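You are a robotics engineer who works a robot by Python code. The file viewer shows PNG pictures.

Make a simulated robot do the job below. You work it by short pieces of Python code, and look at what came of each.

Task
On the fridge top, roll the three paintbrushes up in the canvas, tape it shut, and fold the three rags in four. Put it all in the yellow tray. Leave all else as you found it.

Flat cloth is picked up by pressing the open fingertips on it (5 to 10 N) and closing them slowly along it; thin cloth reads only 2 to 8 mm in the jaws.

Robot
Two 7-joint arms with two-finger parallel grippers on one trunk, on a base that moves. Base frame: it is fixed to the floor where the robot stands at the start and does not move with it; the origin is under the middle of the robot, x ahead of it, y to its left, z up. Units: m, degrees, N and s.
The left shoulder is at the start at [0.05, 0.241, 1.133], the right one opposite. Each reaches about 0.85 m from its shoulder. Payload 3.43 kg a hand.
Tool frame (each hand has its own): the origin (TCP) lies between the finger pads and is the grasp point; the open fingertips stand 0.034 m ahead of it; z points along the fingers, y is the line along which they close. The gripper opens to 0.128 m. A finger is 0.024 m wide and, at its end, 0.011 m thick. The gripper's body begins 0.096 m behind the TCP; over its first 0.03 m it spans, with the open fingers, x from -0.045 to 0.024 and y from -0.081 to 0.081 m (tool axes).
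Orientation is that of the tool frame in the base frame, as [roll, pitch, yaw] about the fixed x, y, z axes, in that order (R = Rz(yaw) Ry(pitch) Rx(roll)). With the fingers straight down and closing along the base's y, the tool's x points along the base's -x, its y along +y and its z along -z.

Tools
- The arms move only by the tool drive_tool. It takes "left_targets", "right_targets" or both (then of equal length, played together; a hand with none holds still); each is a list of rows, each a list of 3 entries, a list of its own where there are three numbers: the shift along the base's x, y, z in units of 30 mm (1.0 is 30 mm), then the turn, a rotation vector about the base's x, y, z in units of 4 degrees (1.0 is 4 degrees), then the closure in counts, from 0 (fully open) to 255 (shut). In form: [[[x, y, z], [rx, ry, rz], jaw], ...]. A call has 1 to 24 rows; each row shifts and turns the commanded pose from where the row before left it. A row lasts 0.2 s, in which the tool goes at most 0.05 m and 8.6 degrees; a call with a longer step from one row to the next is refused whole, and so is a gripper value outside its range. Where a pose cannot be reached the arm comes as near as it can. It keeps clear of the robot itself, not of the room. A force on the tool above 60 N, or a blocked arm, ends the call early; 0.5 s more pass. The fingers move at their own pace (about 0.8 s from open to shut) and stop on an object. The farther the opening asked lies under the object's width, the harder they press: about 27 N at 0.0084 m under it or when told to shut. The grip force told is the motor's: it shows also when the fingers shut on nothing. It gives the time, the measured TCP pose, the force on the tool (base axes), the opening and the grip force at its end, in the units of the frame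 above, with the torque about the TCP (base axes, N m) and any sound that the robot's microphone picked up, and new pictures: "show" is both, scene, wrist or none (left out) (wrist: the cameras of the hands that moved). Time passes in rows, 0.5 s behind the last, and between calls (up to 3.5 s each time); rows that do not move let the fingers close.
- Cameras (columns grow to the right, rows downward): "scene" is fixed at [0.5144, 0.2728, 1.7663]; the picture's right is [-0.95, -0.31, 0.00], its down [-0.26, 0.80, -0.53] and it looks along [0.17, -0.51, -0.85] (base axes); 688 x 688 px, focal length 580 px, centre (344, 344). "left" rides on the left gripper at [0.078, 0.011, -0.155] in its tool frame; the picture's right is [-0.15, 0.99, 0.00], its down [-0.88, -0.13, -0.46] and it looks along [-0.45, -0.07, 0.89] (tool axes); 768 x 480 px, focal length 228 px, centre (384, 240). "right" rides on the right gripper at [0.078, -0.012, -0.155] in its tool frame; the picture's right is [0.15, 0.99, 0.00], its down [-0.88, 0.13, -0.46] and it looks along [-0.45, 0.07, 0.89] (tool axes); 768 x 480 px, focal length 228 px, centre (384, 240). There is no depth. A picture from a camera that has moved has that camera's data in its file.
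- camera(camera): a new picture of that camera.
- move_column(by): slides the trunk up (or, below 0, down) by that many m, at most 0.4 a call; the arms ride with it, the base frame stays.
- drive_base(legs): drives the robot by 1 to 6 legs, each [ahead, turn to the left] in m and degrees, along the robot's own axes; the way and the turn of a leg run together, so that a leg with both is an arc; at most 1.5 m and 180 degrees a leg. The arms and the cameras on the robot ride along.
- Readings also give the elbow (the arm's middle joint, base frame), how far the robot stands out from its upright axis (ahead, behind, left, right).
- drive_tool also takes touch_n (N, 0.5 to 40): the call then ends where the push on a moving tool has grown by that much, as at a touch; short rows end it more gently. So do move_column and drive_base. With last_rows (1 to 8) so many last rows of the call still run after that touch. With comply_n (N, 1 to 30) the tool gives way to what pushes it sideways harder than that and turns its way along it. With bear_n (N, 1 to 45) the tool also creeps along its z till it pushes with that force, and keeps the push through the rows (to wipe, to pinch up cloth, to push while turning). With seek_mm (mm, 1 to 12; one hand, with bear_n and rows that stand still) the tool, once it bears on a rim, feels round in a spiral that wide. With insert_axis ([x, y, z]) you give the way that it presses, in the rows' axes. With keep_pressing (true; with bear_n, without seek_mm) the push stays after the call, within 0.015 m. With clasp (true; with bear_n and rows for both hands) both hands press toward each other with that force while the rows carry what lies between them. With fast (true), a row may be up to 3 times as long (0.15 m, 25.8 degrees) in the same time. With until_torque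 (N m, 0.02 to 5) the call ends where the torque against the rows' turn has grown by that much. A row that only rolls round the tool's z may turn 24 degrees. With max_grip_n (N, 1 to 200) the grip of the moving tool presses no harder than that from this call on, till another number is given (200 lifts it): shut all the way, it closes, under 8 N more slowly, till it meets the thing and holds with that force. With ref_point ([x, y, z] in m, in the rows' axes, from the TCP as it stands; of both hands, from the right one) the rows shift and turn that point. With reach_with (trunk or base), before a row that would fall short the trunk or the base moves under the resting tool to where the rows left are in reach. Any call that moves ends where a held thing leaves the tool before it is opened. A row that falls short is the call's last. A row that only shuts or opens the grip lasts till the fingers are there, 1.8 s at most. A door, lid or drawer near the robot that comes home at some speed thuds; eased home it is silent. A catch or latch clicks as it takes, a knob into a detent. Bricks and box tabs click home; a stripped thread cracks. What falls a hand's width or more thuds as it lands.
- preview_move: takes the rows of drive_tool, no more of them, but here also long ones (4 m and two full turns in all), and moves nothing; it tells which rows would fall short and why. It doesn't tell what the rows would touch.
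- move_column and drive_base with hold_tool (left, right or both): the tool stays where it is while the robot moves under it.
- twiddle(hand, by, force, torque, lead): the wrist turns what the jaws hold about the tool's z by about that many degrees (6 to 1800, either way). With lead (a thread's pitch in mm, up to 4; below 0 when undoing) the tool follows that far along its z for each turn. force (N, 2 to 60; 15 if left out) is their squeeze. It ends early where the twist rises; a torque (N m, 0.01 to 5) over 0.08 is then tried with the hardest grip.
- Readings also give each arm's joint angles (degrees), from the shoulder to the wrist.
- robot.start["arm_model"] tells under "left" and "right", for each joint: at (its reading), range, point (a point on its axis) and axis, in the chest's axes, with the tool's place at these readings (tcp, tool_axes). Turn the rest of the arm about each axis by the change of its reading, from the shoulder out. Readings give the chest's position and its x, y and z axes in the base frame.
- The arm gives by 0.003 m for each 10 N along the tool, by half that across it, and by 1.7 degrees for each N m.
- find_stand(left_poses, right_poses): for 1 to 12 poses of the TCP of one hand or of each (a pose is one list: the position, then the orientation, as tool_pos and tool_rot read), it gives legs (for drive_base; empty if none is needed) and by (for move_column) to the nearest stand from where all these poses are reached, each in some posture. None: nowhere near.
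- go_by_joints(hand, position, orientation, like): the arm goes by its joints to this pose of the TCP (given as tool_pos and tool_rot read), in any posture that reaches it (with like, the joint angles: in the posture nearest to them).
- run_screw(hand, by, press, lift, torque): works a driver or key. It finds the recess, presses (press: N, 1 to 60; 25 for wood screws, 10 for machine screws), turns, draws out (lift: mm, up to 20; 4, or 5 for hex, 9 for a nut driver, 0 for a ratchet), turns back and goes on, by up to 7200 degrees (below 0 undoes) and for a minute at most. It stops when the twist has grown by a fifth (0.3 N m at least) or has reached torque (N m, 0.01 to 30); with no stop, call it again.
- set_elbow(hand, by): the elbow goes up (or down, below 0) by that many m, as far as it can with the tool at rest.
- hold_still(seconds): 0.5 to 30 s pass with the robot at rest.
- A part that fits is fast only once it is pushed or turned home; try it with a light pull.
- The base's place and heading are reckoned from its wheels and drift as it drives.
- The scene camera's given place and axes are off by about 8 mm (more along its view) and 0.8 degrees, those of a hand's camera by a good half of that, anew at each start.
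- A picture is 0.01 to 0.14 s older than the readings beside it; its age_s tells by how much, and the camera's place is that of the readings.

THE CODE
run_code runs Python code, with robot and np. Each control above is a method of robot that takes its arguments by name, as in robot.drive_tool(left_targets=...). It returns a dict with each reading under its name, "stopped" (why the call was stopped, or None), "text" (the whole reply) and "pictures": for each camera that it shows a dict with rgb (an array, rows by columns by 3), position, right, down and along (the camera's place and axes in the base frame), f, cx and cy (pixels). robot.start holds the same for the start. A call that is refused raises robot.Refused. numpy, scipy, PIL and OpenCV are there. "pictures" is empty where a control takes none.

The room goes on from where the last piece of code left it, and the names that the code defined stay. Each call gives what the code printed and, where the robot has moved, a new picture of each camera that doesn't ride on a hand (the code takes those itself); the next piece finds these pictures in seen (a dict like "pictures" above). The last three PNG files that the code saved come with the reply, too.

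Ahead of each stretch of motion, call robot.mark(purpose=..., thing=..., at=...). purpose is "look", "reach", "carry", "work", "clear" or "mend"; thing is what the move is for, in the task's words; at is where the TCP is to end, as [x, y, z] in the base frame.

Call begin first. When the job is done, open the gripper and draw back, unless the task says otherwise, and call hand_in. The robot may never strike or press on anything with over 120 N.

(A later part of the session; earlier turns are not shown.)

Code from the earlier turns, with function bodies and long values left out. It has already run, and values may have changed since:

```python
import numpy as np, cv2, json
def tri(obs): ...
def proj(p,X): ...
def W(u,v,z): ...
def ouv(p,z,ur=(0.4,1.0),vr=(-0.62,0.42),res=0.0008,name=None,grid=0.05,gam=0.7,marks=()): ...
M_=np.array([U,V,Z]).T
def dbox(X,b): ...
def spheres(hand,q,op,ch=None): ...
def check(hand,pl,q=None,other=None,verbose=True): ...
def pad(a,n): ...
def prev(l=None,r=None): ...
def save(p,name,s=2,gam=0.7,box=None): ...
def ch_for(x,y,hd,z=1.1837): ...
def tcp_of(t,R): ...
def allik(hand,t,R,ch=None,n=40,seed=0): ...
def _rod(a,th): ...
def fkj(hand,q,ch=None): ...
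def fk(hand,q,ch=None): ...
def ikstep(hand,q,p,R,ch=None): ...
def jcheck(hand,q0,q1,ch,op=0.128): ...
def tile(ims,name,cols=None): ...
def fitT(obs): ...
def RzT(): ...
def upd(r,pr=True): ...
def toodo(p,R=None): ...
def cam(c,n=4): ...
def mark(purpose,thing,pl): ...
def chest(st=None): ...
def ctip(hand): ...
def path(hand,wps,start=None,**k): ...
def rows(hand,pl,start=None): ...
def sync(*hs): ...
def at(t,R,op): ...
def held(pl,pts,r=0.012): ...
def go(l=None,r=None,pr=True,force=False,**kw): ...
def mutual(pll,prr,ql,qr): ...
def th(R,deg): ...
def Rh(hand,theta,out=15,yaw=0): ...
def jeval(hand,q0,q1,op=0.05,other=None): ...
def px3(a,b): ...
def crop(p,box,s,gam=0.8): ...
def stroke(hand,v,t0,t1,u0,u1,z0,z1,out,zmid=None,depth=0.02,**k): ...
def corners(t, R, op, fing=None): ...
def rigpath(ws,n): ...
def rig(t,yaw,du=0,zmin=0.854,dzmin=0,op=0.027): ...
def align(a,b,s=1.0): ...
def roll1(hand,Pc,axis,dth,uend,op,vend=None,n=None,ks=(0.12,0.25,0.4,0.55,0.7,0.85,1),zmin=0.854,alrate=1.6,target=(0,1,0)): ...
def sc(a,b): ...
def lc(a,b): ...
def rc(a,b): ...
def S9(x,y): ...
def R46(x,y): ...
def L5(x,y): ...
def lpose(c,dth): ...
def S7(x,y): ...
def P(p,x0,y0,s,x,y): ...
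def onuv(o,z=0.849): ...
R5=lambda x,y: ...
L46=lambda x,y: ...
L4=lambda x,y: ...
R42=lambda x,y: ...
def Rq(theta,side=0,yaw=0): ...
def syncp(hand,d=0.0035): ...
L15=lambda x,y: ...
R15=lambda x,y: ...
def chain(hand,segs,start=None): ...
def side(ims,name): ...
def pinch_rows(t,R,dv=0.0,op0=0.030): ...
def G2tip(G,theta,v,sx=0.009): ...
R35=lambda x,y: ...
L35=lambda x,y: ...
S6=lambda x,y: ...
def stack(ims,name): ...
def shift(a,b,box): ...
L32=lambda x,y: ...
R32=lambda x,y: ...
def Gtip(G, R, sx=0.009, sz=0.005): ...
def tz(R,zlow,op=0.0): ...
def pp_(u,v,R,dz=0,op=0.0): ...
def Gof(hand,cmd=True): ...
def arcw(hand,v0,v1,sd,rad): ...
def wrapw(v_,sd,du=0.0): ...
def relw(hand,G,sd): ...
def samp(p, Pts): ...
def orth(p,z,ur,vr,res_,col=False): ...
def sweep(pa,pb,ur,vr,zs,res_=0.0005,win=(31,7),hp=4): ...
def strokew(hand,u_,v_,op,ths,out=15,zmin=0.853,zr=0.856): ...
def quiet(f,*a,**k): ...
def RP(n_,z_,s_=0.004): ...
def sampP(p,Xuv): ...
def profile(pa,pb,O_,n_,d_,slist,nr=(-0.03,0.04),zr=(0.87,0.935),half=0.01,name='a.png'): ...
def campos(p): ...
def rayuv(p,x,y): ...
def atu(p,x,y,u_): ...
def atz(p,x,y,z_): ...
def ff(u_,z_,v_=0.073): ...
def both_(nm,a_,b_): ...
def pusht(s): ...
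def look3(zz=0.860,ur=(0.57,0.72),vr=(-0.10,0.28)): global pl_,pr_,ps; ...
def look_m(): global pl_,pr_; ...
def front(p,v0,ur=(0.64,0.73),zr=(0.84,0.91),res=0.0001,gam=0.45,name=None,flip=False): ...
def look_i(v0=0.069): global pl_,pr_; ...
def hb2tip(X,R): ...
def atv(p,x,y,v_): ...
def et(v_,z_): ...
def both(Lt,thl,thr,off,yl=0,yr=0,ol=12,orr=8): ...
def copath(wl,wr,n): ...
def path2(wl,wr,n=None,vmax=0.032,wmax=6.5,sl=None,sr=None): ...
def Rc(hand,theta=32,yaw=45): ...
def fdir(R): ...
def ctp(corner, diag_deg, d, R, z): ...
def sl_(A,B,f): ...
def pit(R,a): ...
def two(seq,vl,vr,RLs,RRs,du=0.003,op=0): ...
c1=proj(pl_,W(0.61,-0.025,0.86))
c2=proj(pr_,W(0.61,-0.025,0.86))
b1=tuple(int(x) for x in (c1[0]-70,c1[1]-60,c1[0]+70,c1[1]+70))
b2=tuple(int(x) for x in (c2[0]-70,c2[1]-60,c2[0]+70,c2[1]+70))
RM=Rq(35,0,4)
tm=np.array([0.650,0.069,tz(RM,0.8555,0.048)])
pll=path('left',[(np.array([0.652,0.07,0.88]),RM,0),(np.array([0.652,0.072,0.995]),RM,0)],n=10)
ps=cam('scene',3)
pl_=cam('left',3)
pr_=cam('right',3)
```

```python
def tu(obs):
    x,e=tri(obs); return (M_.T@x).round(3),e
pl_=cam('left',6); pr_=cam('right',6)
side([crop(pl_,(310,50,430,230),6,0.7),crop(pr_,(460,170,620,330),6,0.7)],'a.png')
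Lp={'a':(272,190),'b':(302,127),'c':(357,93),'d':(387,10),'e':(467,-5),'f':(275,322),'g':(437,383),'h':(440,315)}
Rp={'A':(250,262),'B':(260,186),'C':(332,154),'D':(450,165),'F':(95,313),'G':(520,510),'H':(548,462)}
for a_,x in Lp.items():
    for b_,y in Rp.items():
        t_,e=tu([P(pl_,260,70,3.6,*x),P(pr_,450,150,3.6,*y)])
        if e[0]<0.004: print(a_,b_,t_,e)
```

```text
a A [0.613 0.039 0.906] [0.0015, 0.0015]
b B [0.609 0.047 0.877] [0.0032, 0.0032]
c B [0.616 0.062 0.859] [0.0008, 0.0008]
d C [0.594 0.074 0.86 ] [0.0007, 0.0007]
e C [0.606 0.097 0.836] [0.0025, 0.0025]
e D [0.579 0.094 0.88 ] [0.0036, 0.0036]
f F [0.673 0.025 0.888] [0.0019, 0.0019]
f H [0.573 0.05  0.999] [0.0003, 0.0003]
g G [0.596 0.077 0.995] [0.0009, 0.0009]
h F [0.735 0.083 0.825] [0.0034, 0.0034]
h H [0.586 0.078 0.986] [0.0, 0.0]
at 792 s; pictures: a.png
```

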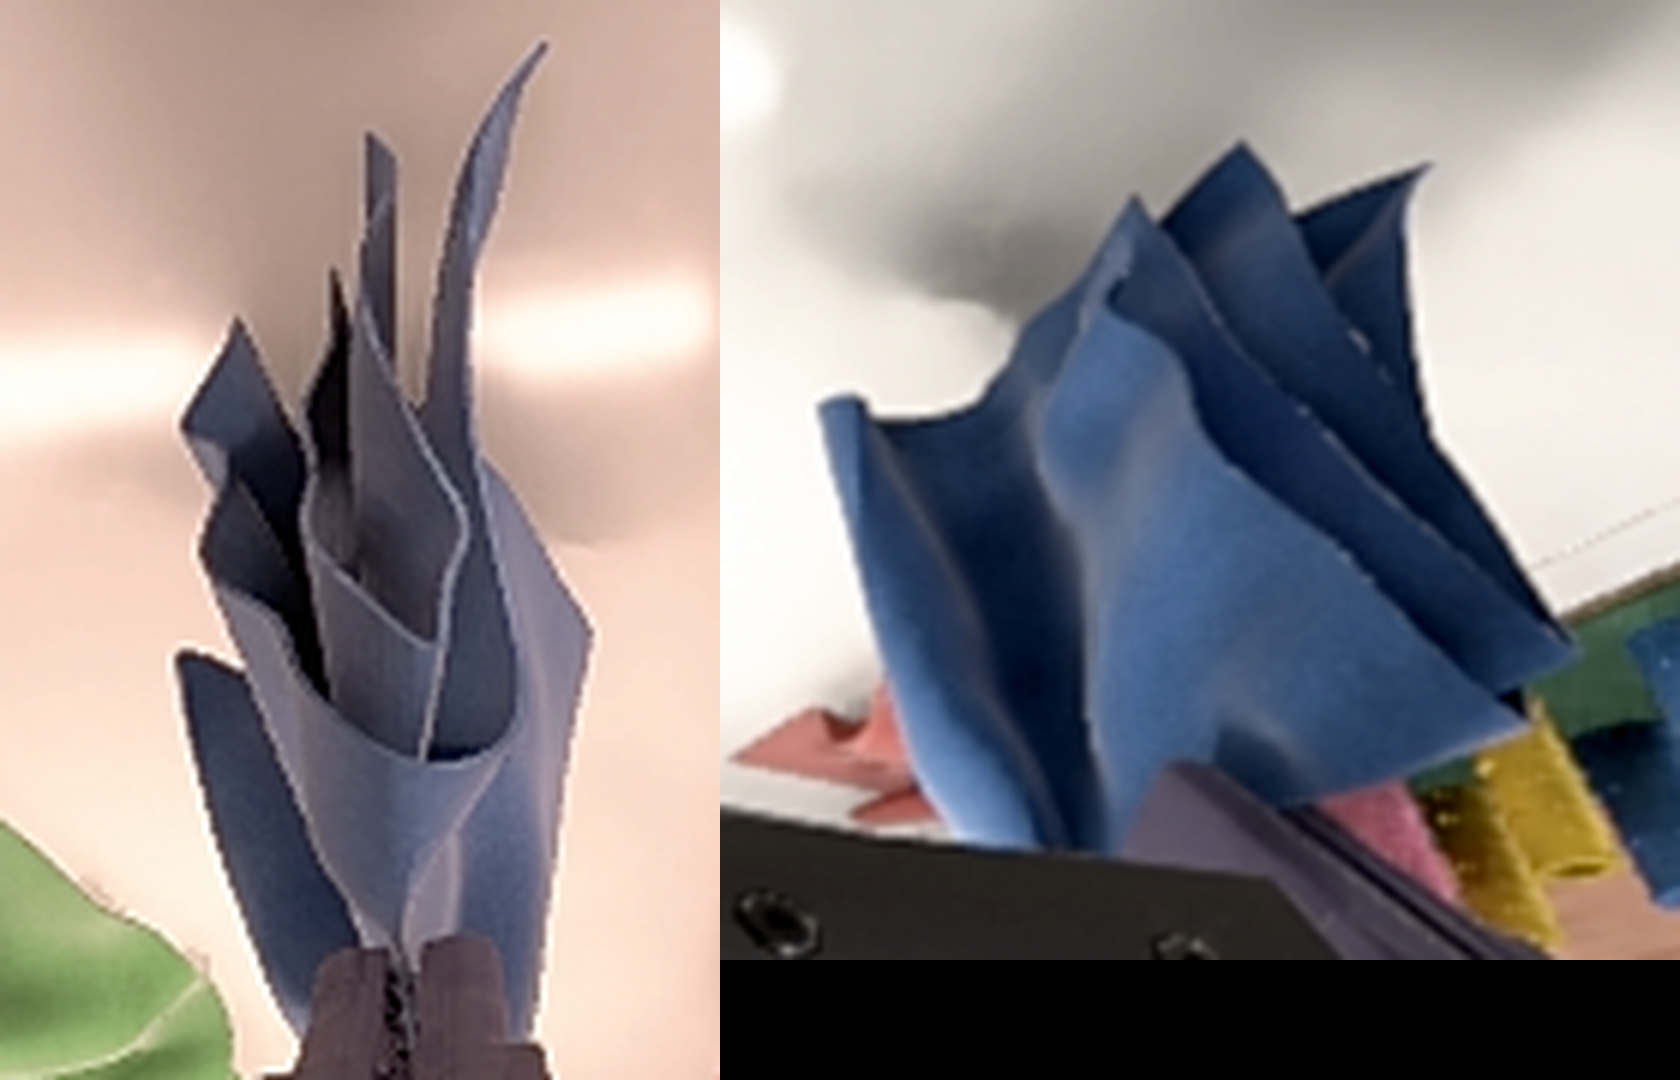

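```python
RM2=Rq(33,-22,2)
pll=path('left',[(np.array([0.650,0.095,0.985]),RM,0),(np.array([0.647,0.15,0.935]),sl_(RM,RM2,0.5),0),(np.array([0.644,0.215,0.876]),RM2,0)],n=13)
check('left',pll); print(M_.T@RM2[:,2])
mark('work','blue rag',pll)
r=go(l=pll)
look3(0.857,ur=(0.55,0.74),vr=(0.02,0.28))
save(pl_,'b.png',4,box=(150,80,480,320))
```

```text
left 13 rows err 0.0001 q_end [83, 57, -108, 111, 56, -34, 63] elb [0.32 0.52 1.2 ] wrist [0.5  0.31 1.09]
   near: {}
[ 0.51774648 -0.35675483 -0.77760181]
left tip [0.6427 0.2155 0.8747] z [ 0.51 -0.35 -0.78] x [-0.84 -0.02 -0.54] open 0.0033 g 9.8 F [-0.9  0.3  1.7] elb [0.32 0.52 1.2 ] q [85, 56, -110, 111, 56, -34, 64]
right tip [ 0.6088 -0.135   0.9613] z [ 0.43  0.08 -0.9 ] x [-0.89 -0.15 -0.44] open 0.0321 g 0.1 F [-2.7 -1.9  1.9] elb [ 0.4  -0.44  1.25] q [98, 52, -103, 125, 65, -72, 72]
t 794.9 chest [ 0.1193 -0.0015  1.2233]
  > left joints allow a turn about the tool's z of: [270.0, -120.0]
  > stops so far: 1
at 795 s; pictures: scene, a.png, b.png
```

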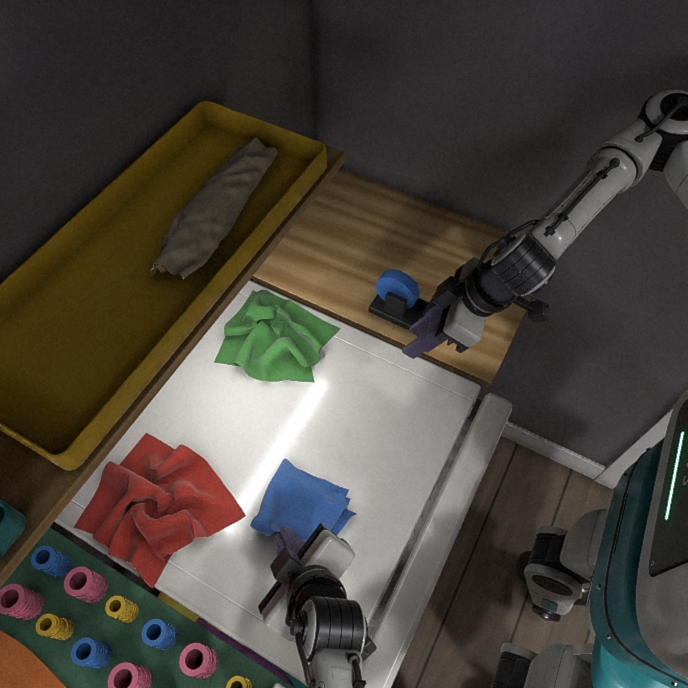

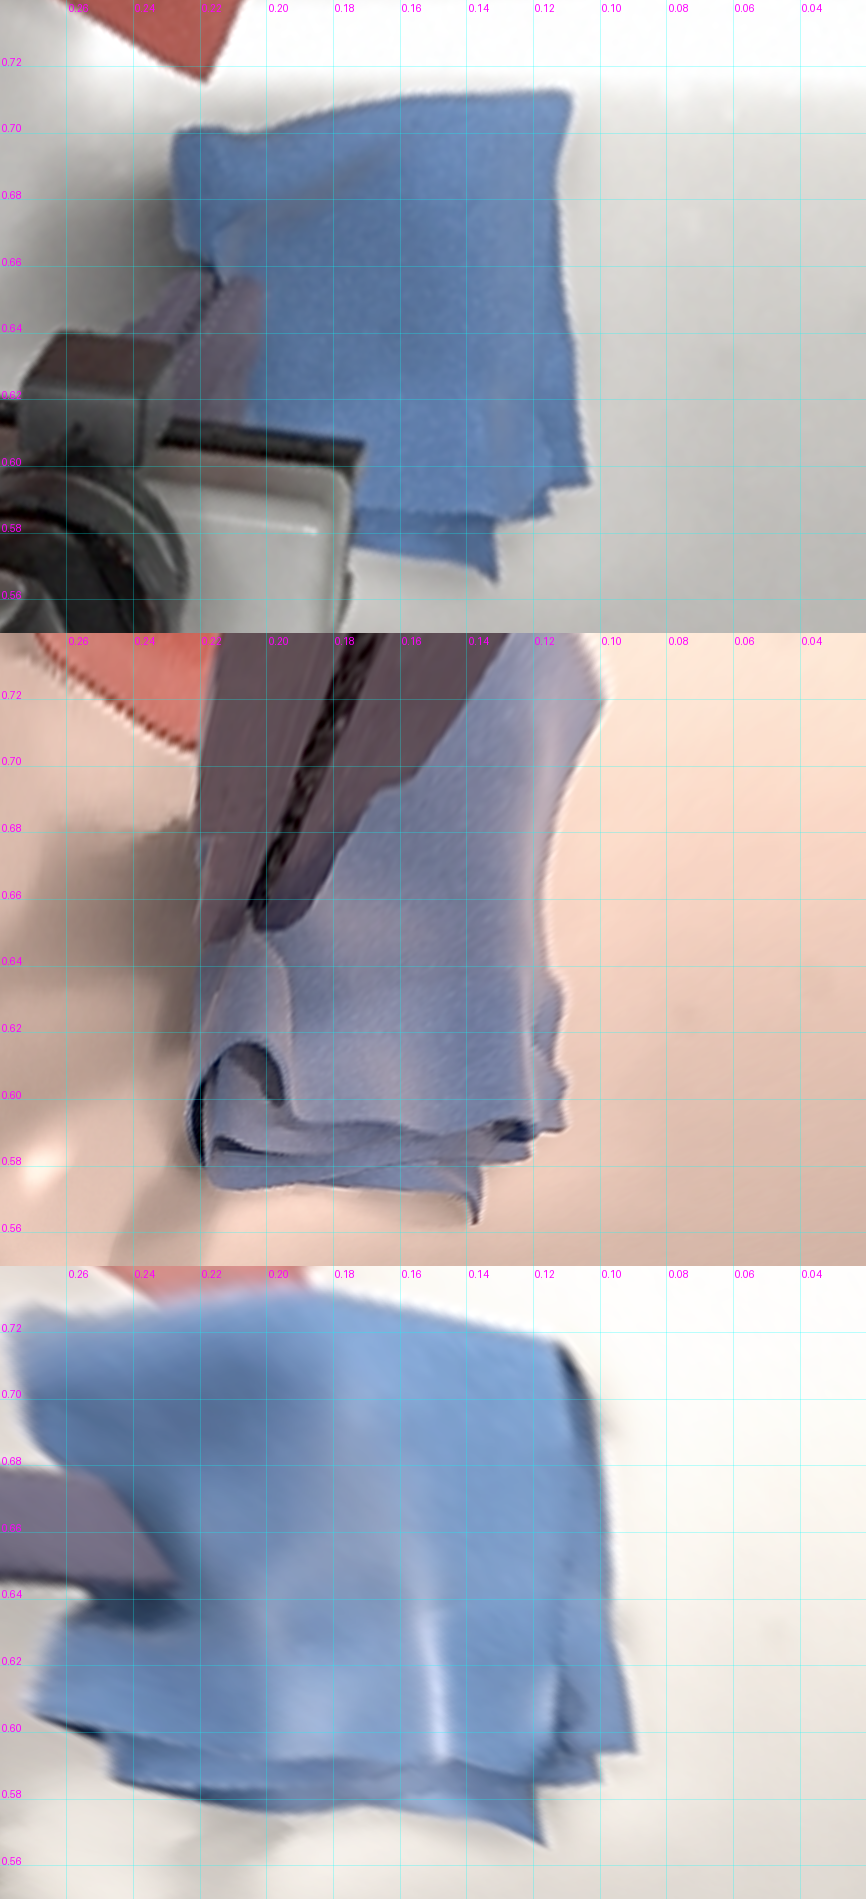

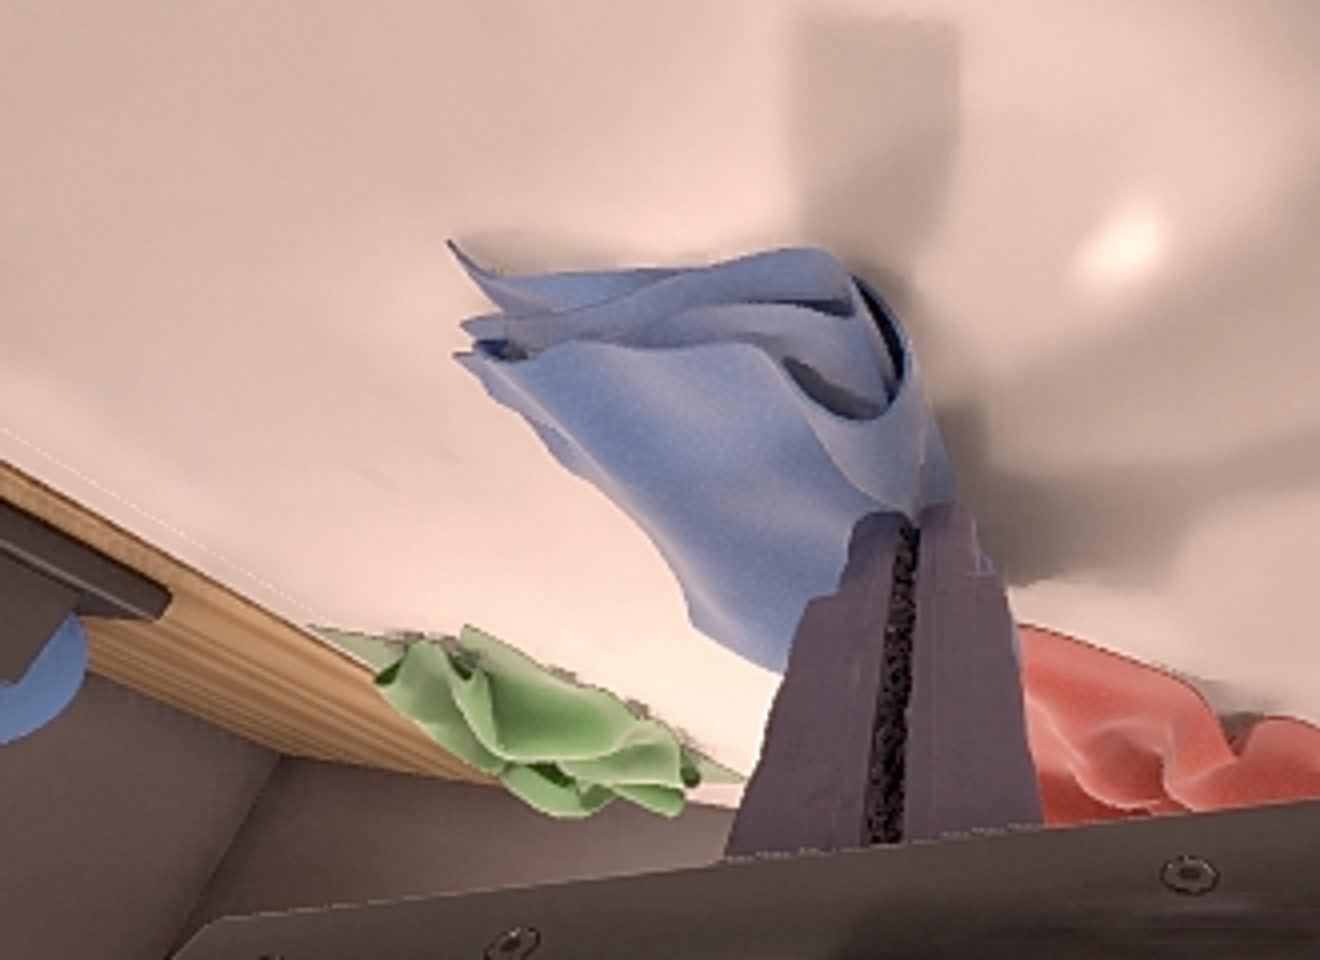

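```python
ps=cam('scene',10)
stack([ouv(ps,zz,ur=(0.78,1.06),vr=(-0.26,0.38),res=0.0004,grid=0.02,gam=0.55) for zz in (1.18,1.198)],'a.png')
```

```text
at 795 s; pictures: a.png
```

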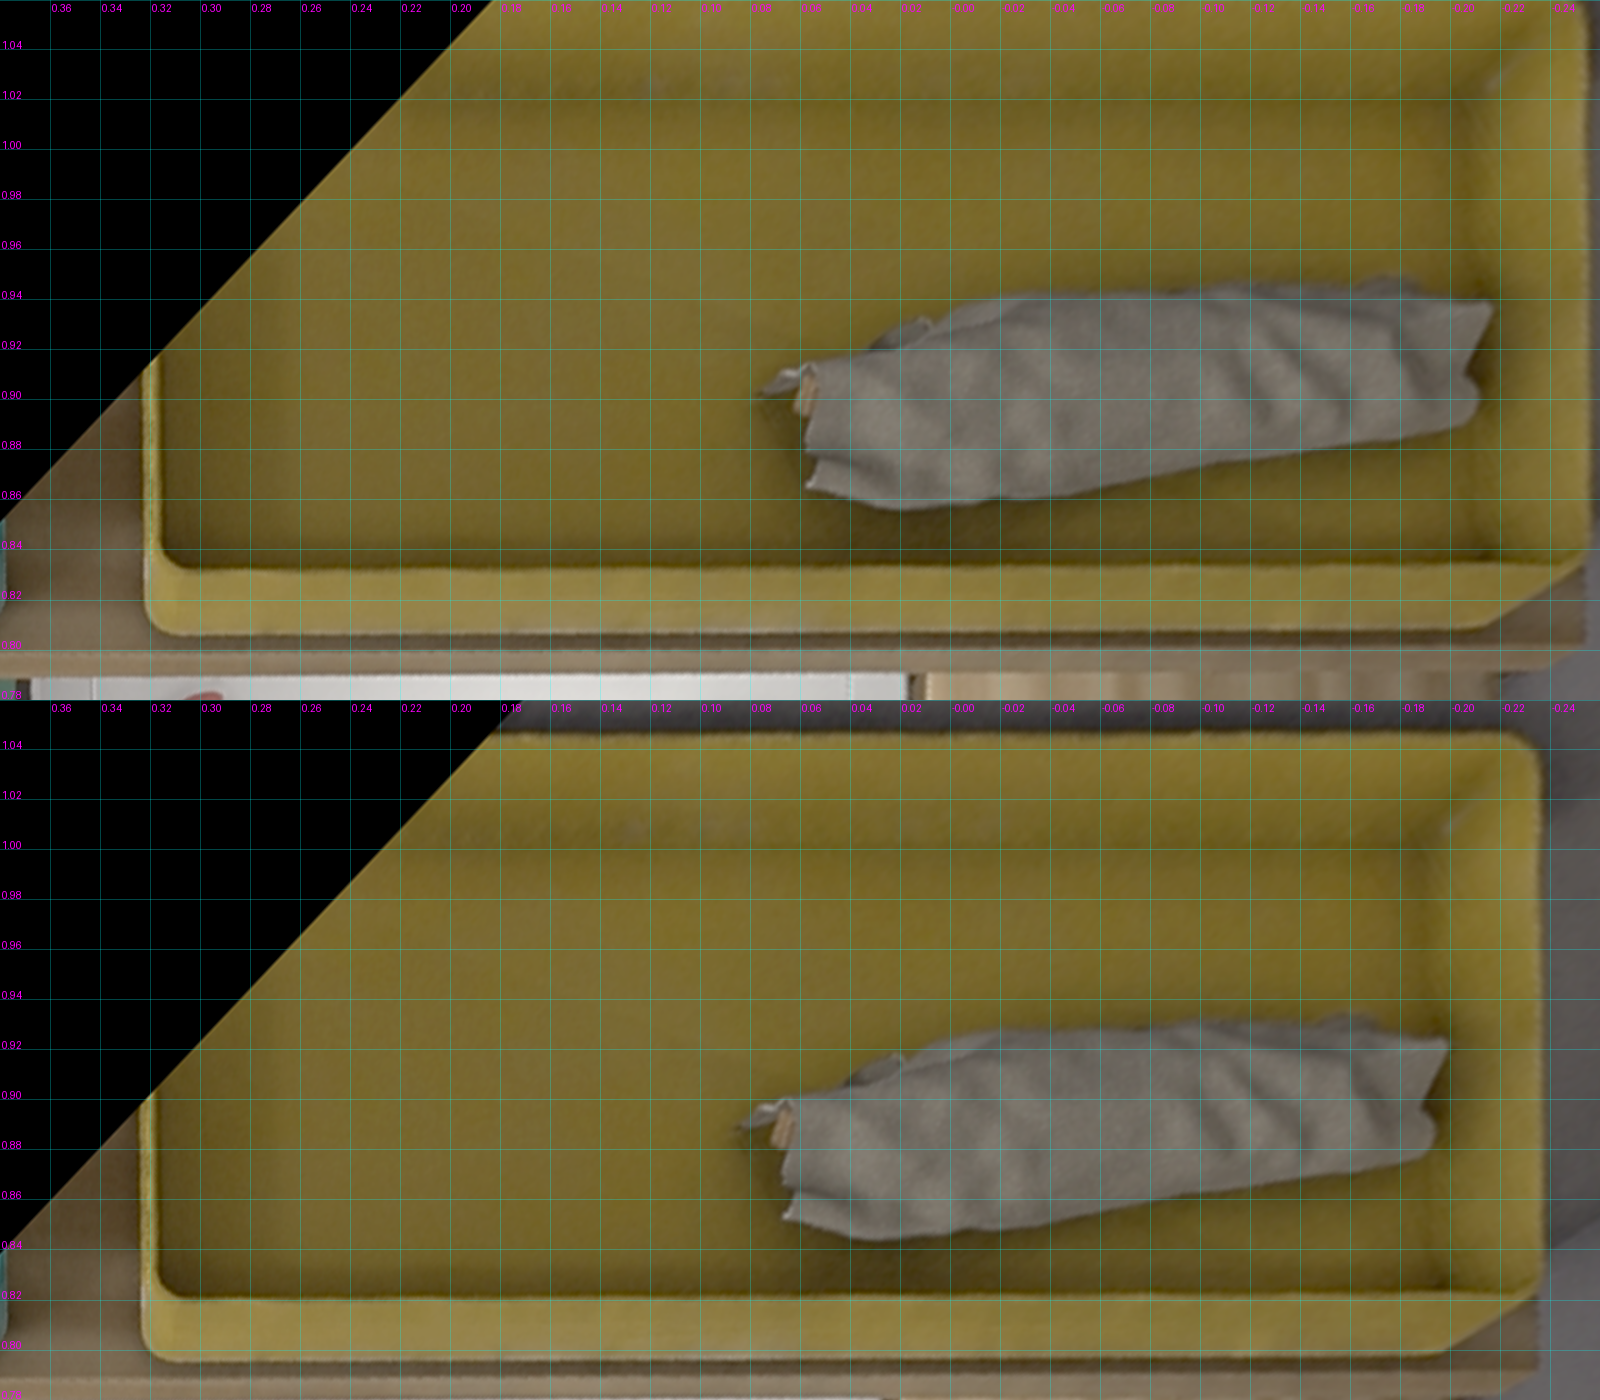

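```python
pll=path('left',[(np.array([0.646,0.195,0.915]),sl_(RM2,RM,0.4),0),(np.array([0.65,0.185,1.01]),RM,0),(np.array([0.665,0.215,1.22]),Rq(42,0,2),0),(np.array([0.70,0.25,1.34]),Rq(50,0,0),0),(np.array([0.765,0.275,1.374]),Rq(55,0,0),0)],vmax=0.034)
ql=check('left',pll)
p2=path('left',[(np.array([0.87,0.29,1.372]),Rq(58),0),(np.array([0.905,0.295,1.335]),Rq(57),0),(np.array([0.905,0.20,1.208]),Rq(48,8),0)],start=(np.array([0.765,0.275,1.374]),Rq(55),0),vmax=0.03)
check('left',p2,q=ql[-1])
mark('carry','blue rag',pll)
r=go(l=pll)
ps=cam('scene',3); pl_=cam('left',4)
save(pl_,'a.png',3,box=(200,0,560,300))
```

```text
left 19 rows err 0.0002 q_end [126, 37, -86, 79, 79, -77, 40] elb [0.35 0.45 1.38] wrist [0.54 0.28 1.53]
   near: {}
left 13 rows err 0.0 q_end [108, 7, -95, 41, 70, -66, 39] elb [0.45 0.3  1.32] wrist [0.71 0.16 1.39]
   near: {'traywall': (0.034, 'fing', 12)}
left tip [0.7637 0.2762 1.3731] z [ 0.82  0.   -0.58] x [-0.58  0.   -0.82] open 0.0033 g 10.5 F [-2.9  2.2 -0.7] elb [0.35 0.45 1.37] q [124, 37, -84, 79, 77, -79, 40]
right tip [ 0.6087 -0.1348  0.9614] z [ 0.43  0.08 -0.9 ] x [-0.89 -0.15 -0.44] open 0.0321 g 0.1 F [-2.  -1.2  2.6] elb [ 0.4  -0.44  1.25] q [98, 52, -104, 125, 65, -72, 72]
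t 799.2 chest [ 0.1192 -0.0014  1.2237]
  > left joints allow a turn about the tool's z of: [210.0, -130.0]
  > stops so far: 1
at 799 s; pictures: scene, a.png
```

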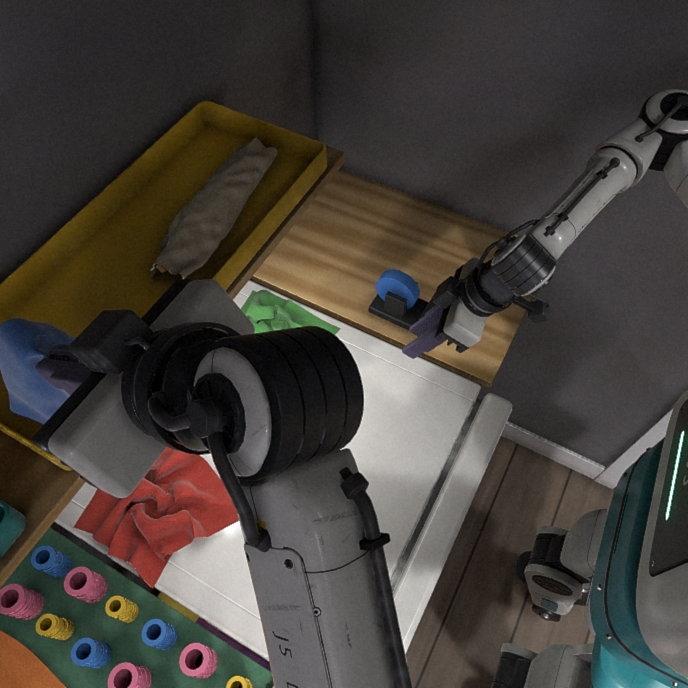

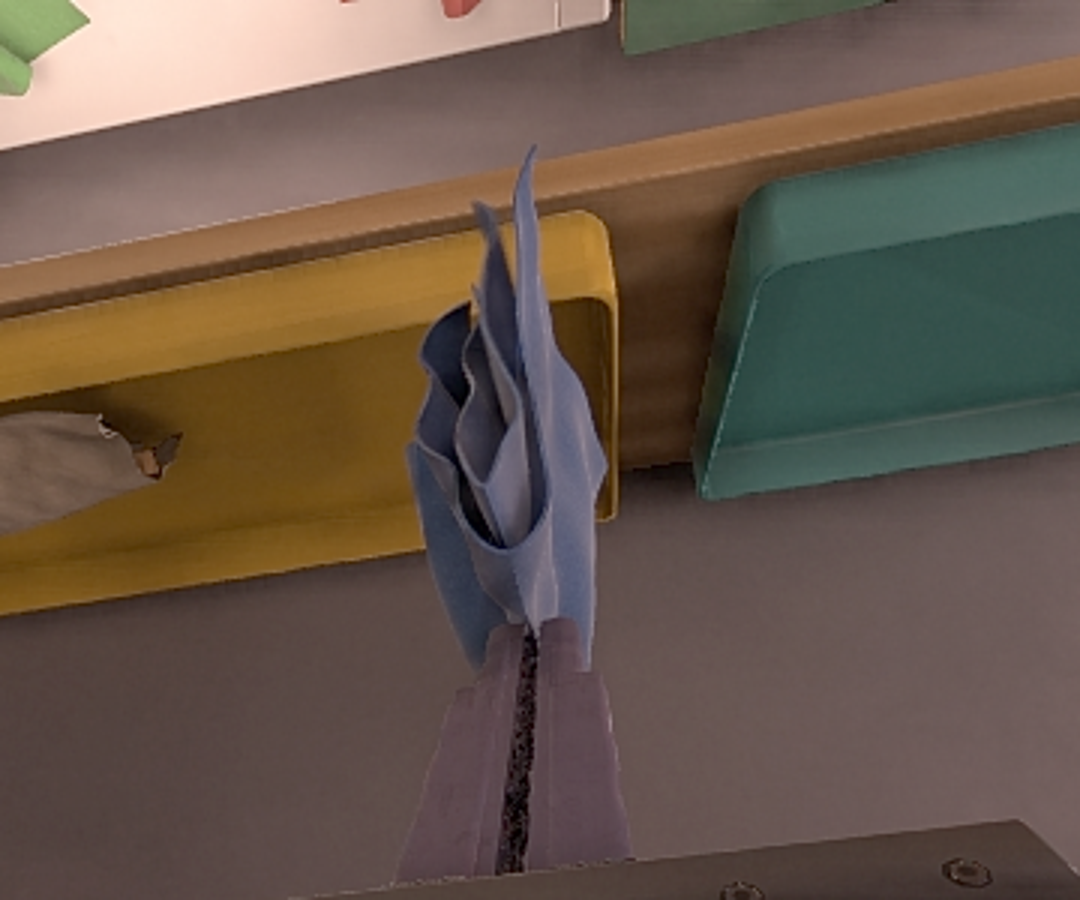

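```python
for nm,(x,y) in {'Lout':(533,145),'Lin':(476,202),'Rin':(474,287),'Rout':(470,303),'farL':(606,468),'farR':(408,447)}.items():
    print(nm,[atz(pl_,200+x/3,y/3,z_).round(3) for z_ in (1.235,1.25,1.265,1.28)])
save(ps,'a.png',6,box=(0,280,160,480))
```

```text
Lout [array([0.729, 0.295, 1.235]), array([0.716, 0.294, 1.25 ]), array([0.702, 0.294, 1.265]), array([0.689, 0.294, 1.28 ])]
Lin [array([0.743, 0.275, 1.235]), array([0.729, 0.277, 1.25 ]), array([0.714, 0.278, 1.265]), array([0.699, 0.279, 1.28 ])]
Rin [array([0.776, 0.268, 1.235]), array([0.758, 0.27 , 1.25 ]), array([0.741, 0.272, 1.265]), array([0.724, 0.274, 1.28 ])]
Rout [array([0.783, 0.265, 1.235]), array([0.765, 0.267, 1.25 ]), array([0.747, 0.269, 1.265]), array([0.729, 0.272, 1.28 ])]
farL [array([0.918, 0.314, 1.235]), array([0.89 , 0.312, 1.25 ]), array([0.861, 0.31 , 1.265]), array([0.832, 0.309, 1.28 ])]
farR [array([0.867, 0.217, 1.235]), array([0.842, 0.223, 1.25 ]), array([0.818, 0.229, 1.265]), array([0.793, 0.235, 1.28 ])]
at 799 s; pictures: a.png
```

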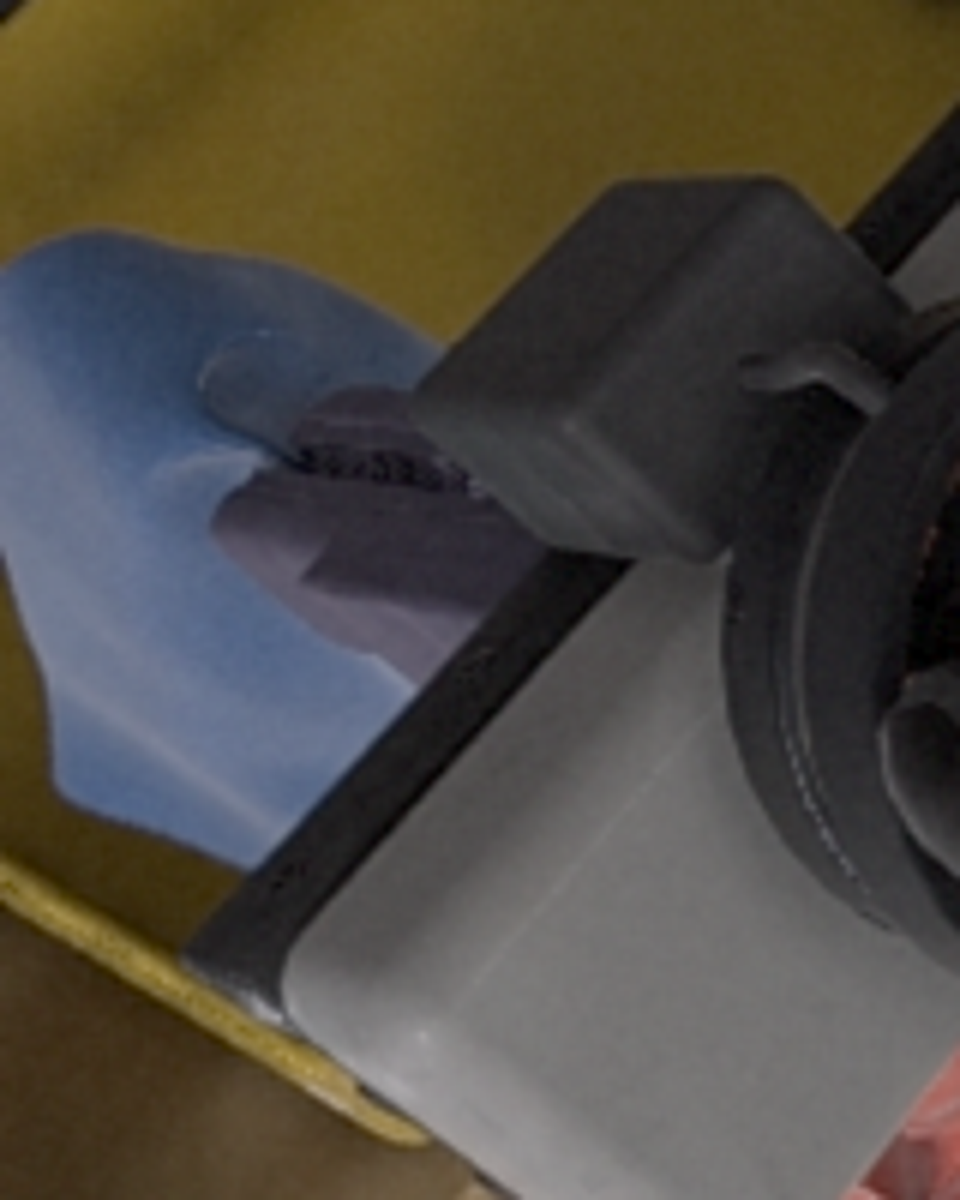

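```python
pll=path('left',[(np.array([0.862,0.279,1.370]),Rq(56),0),(np.array([0.888,0.279,1.335]),Rq(52),0),(np.array([0.890,0.262,1.313]),Rq(50),0),(np.array([0.892,0.19,1.283]),Rq(49.5),0)],vmax=0.018)
ql=check('left',pll)
mark('carry','blue rag',pll)
r=go(l=pll)
ps=cam('scene',3); pl_=cam('left',4)
save(pl_,'a.png',4,box=(270,40,570,280)); save(ps,'b.png',6,box=(0,240,200,480))
```

```text
left 16 rows err 0.0002 q_end [113, 9, -87, 40, 76, -68, 30] elb [0.44 0.31 1.35] wrist [0.69 0.19 1.46]
   near: {}
left tip [0.891  0.1909 1.2813] z [ 0.76  0.   -0.65] x [-0.65  0.   -0.76] open 0.0033 g 10.3 F [-0.7  4.   0.3] elb [0.44 0.31 1.35] q [113, 9, -88, 40, 76, -68, 30]
right tip [ 0.6088 -0.1352  0.9611] z [ 0.43  0.08 -0.9 ] x [-0.89 -0.15 -0.44] open 0.0321 g 0.0 F [-1.5 -1.2  2.7] elb [ 0.4  -0.44  1.25] q [98, 52, -104, 125, 65, -72, 72]
t 802.8 chest [ 0.1193 -0.0017  1.2239]
  > left joints allow a turn about the tool's z of: [200.0, -140.0]
  > stops so far: 1
at 803 s; pictures: scene, a.png, b.png
```

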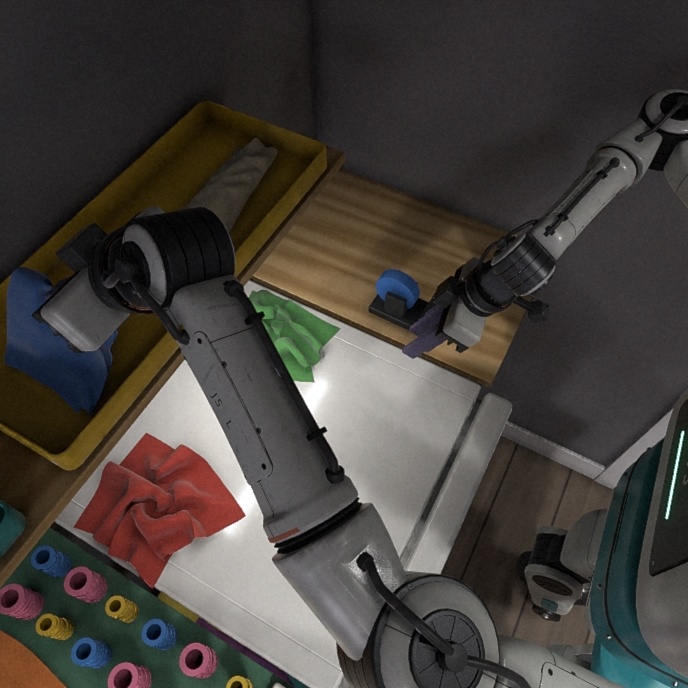

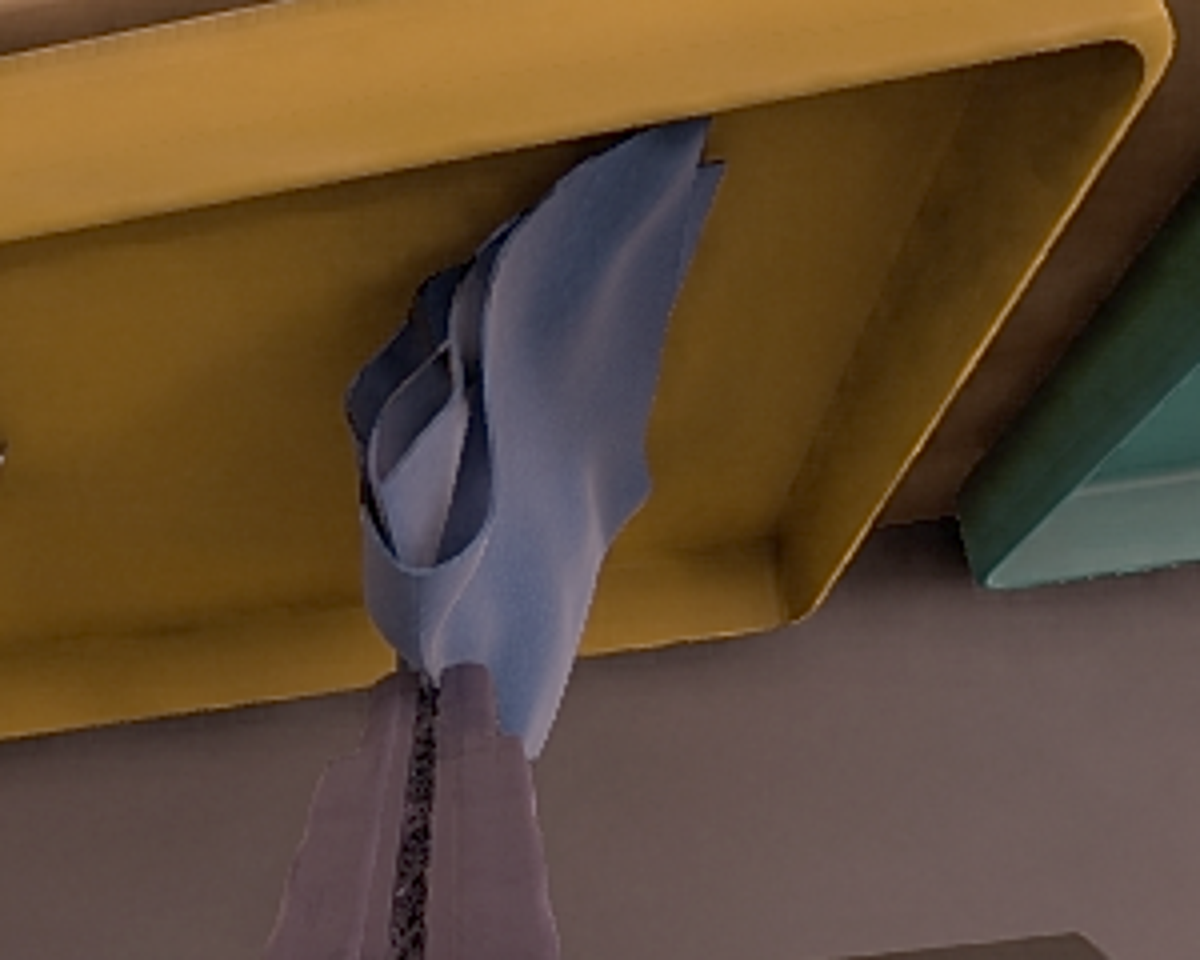

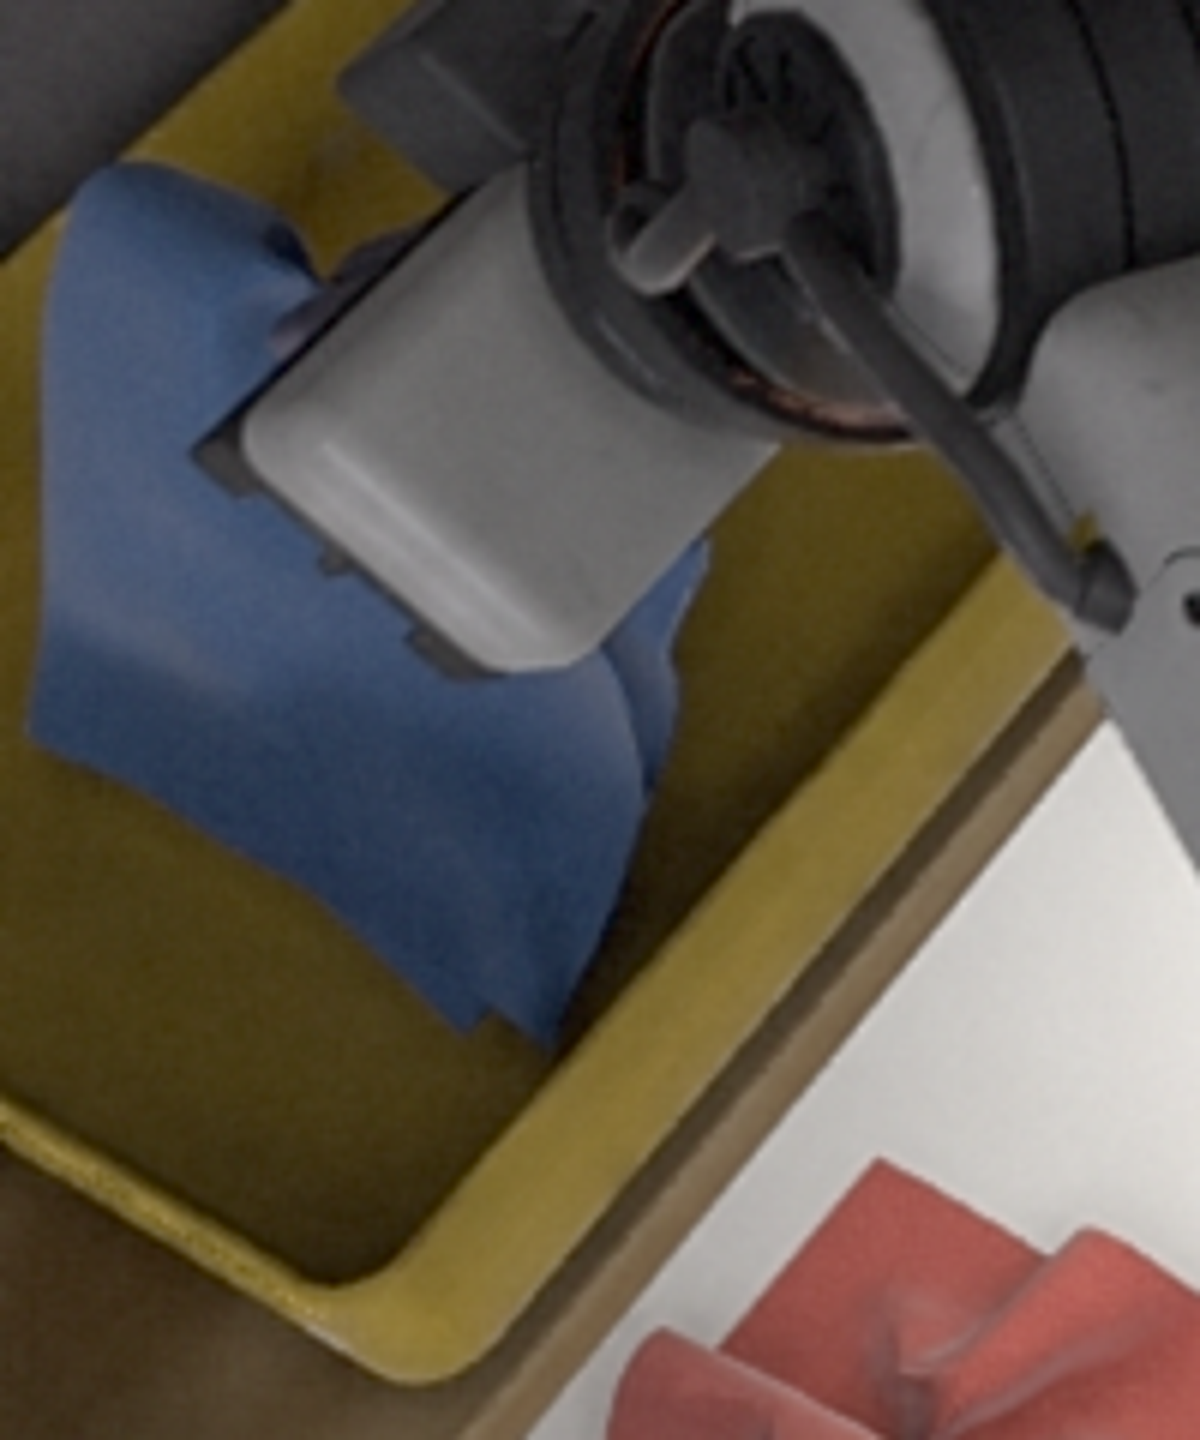

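```python
RE=Rq(48,4)
pll=path('left',[(np.array([0.895,0.15,1.25]),Rq(49,2),0),(np.array([0.897,0.108,1.207]),RE,0)],n=9)
ql=check('left',pll)
mark('carry','blue rag',pll)
r=go(l=pll)
ps=cam('scene',5); pl_=cam('left',4)
save(pl_,'a.png',4,box=(330,60,660,300)); save(ps,'b.png',6,box=(20,210,220,430))
```

```text
left 9 rows err 0.0002 q_end [108, -3, -92, 35, 71, -66, 41] elb [0.45 0.24 1.32] wrist [0.7  0.09 1.39]
   near: {'traywall': (0.028, 'fing', 8)}
left tip [0.8956 0.1086 1.2056] z [ 0.74  0.08 -0.67] x [-0.67  0.   -0.74] open 0.0033 g 10.1 F [-0.9  3.  -0.2] elb [0.45 0.24 1.32] q [107, -3, -91, 36, 69, -67, 41]
right tip [ 0.6088 -0.135   0.9613] z [ 0.43  0.08 -0.9 ] x [-0.89 -0.15 -0.44] open 0.0321 g 0.1 F [-1.8 -1.1  3.2] elb [ 0.4  -0.44  1.25] q [98, 52, -104, 125, 65, -72, 72]
t 805.0 chest [ 0.1193 -0.0016  1.2239]
  > left joints allow a turn about the tool's z of: [210.0, -130.0]
  > stops so far: 1
at 805 s; pictures: scene, a.png, b.png
```

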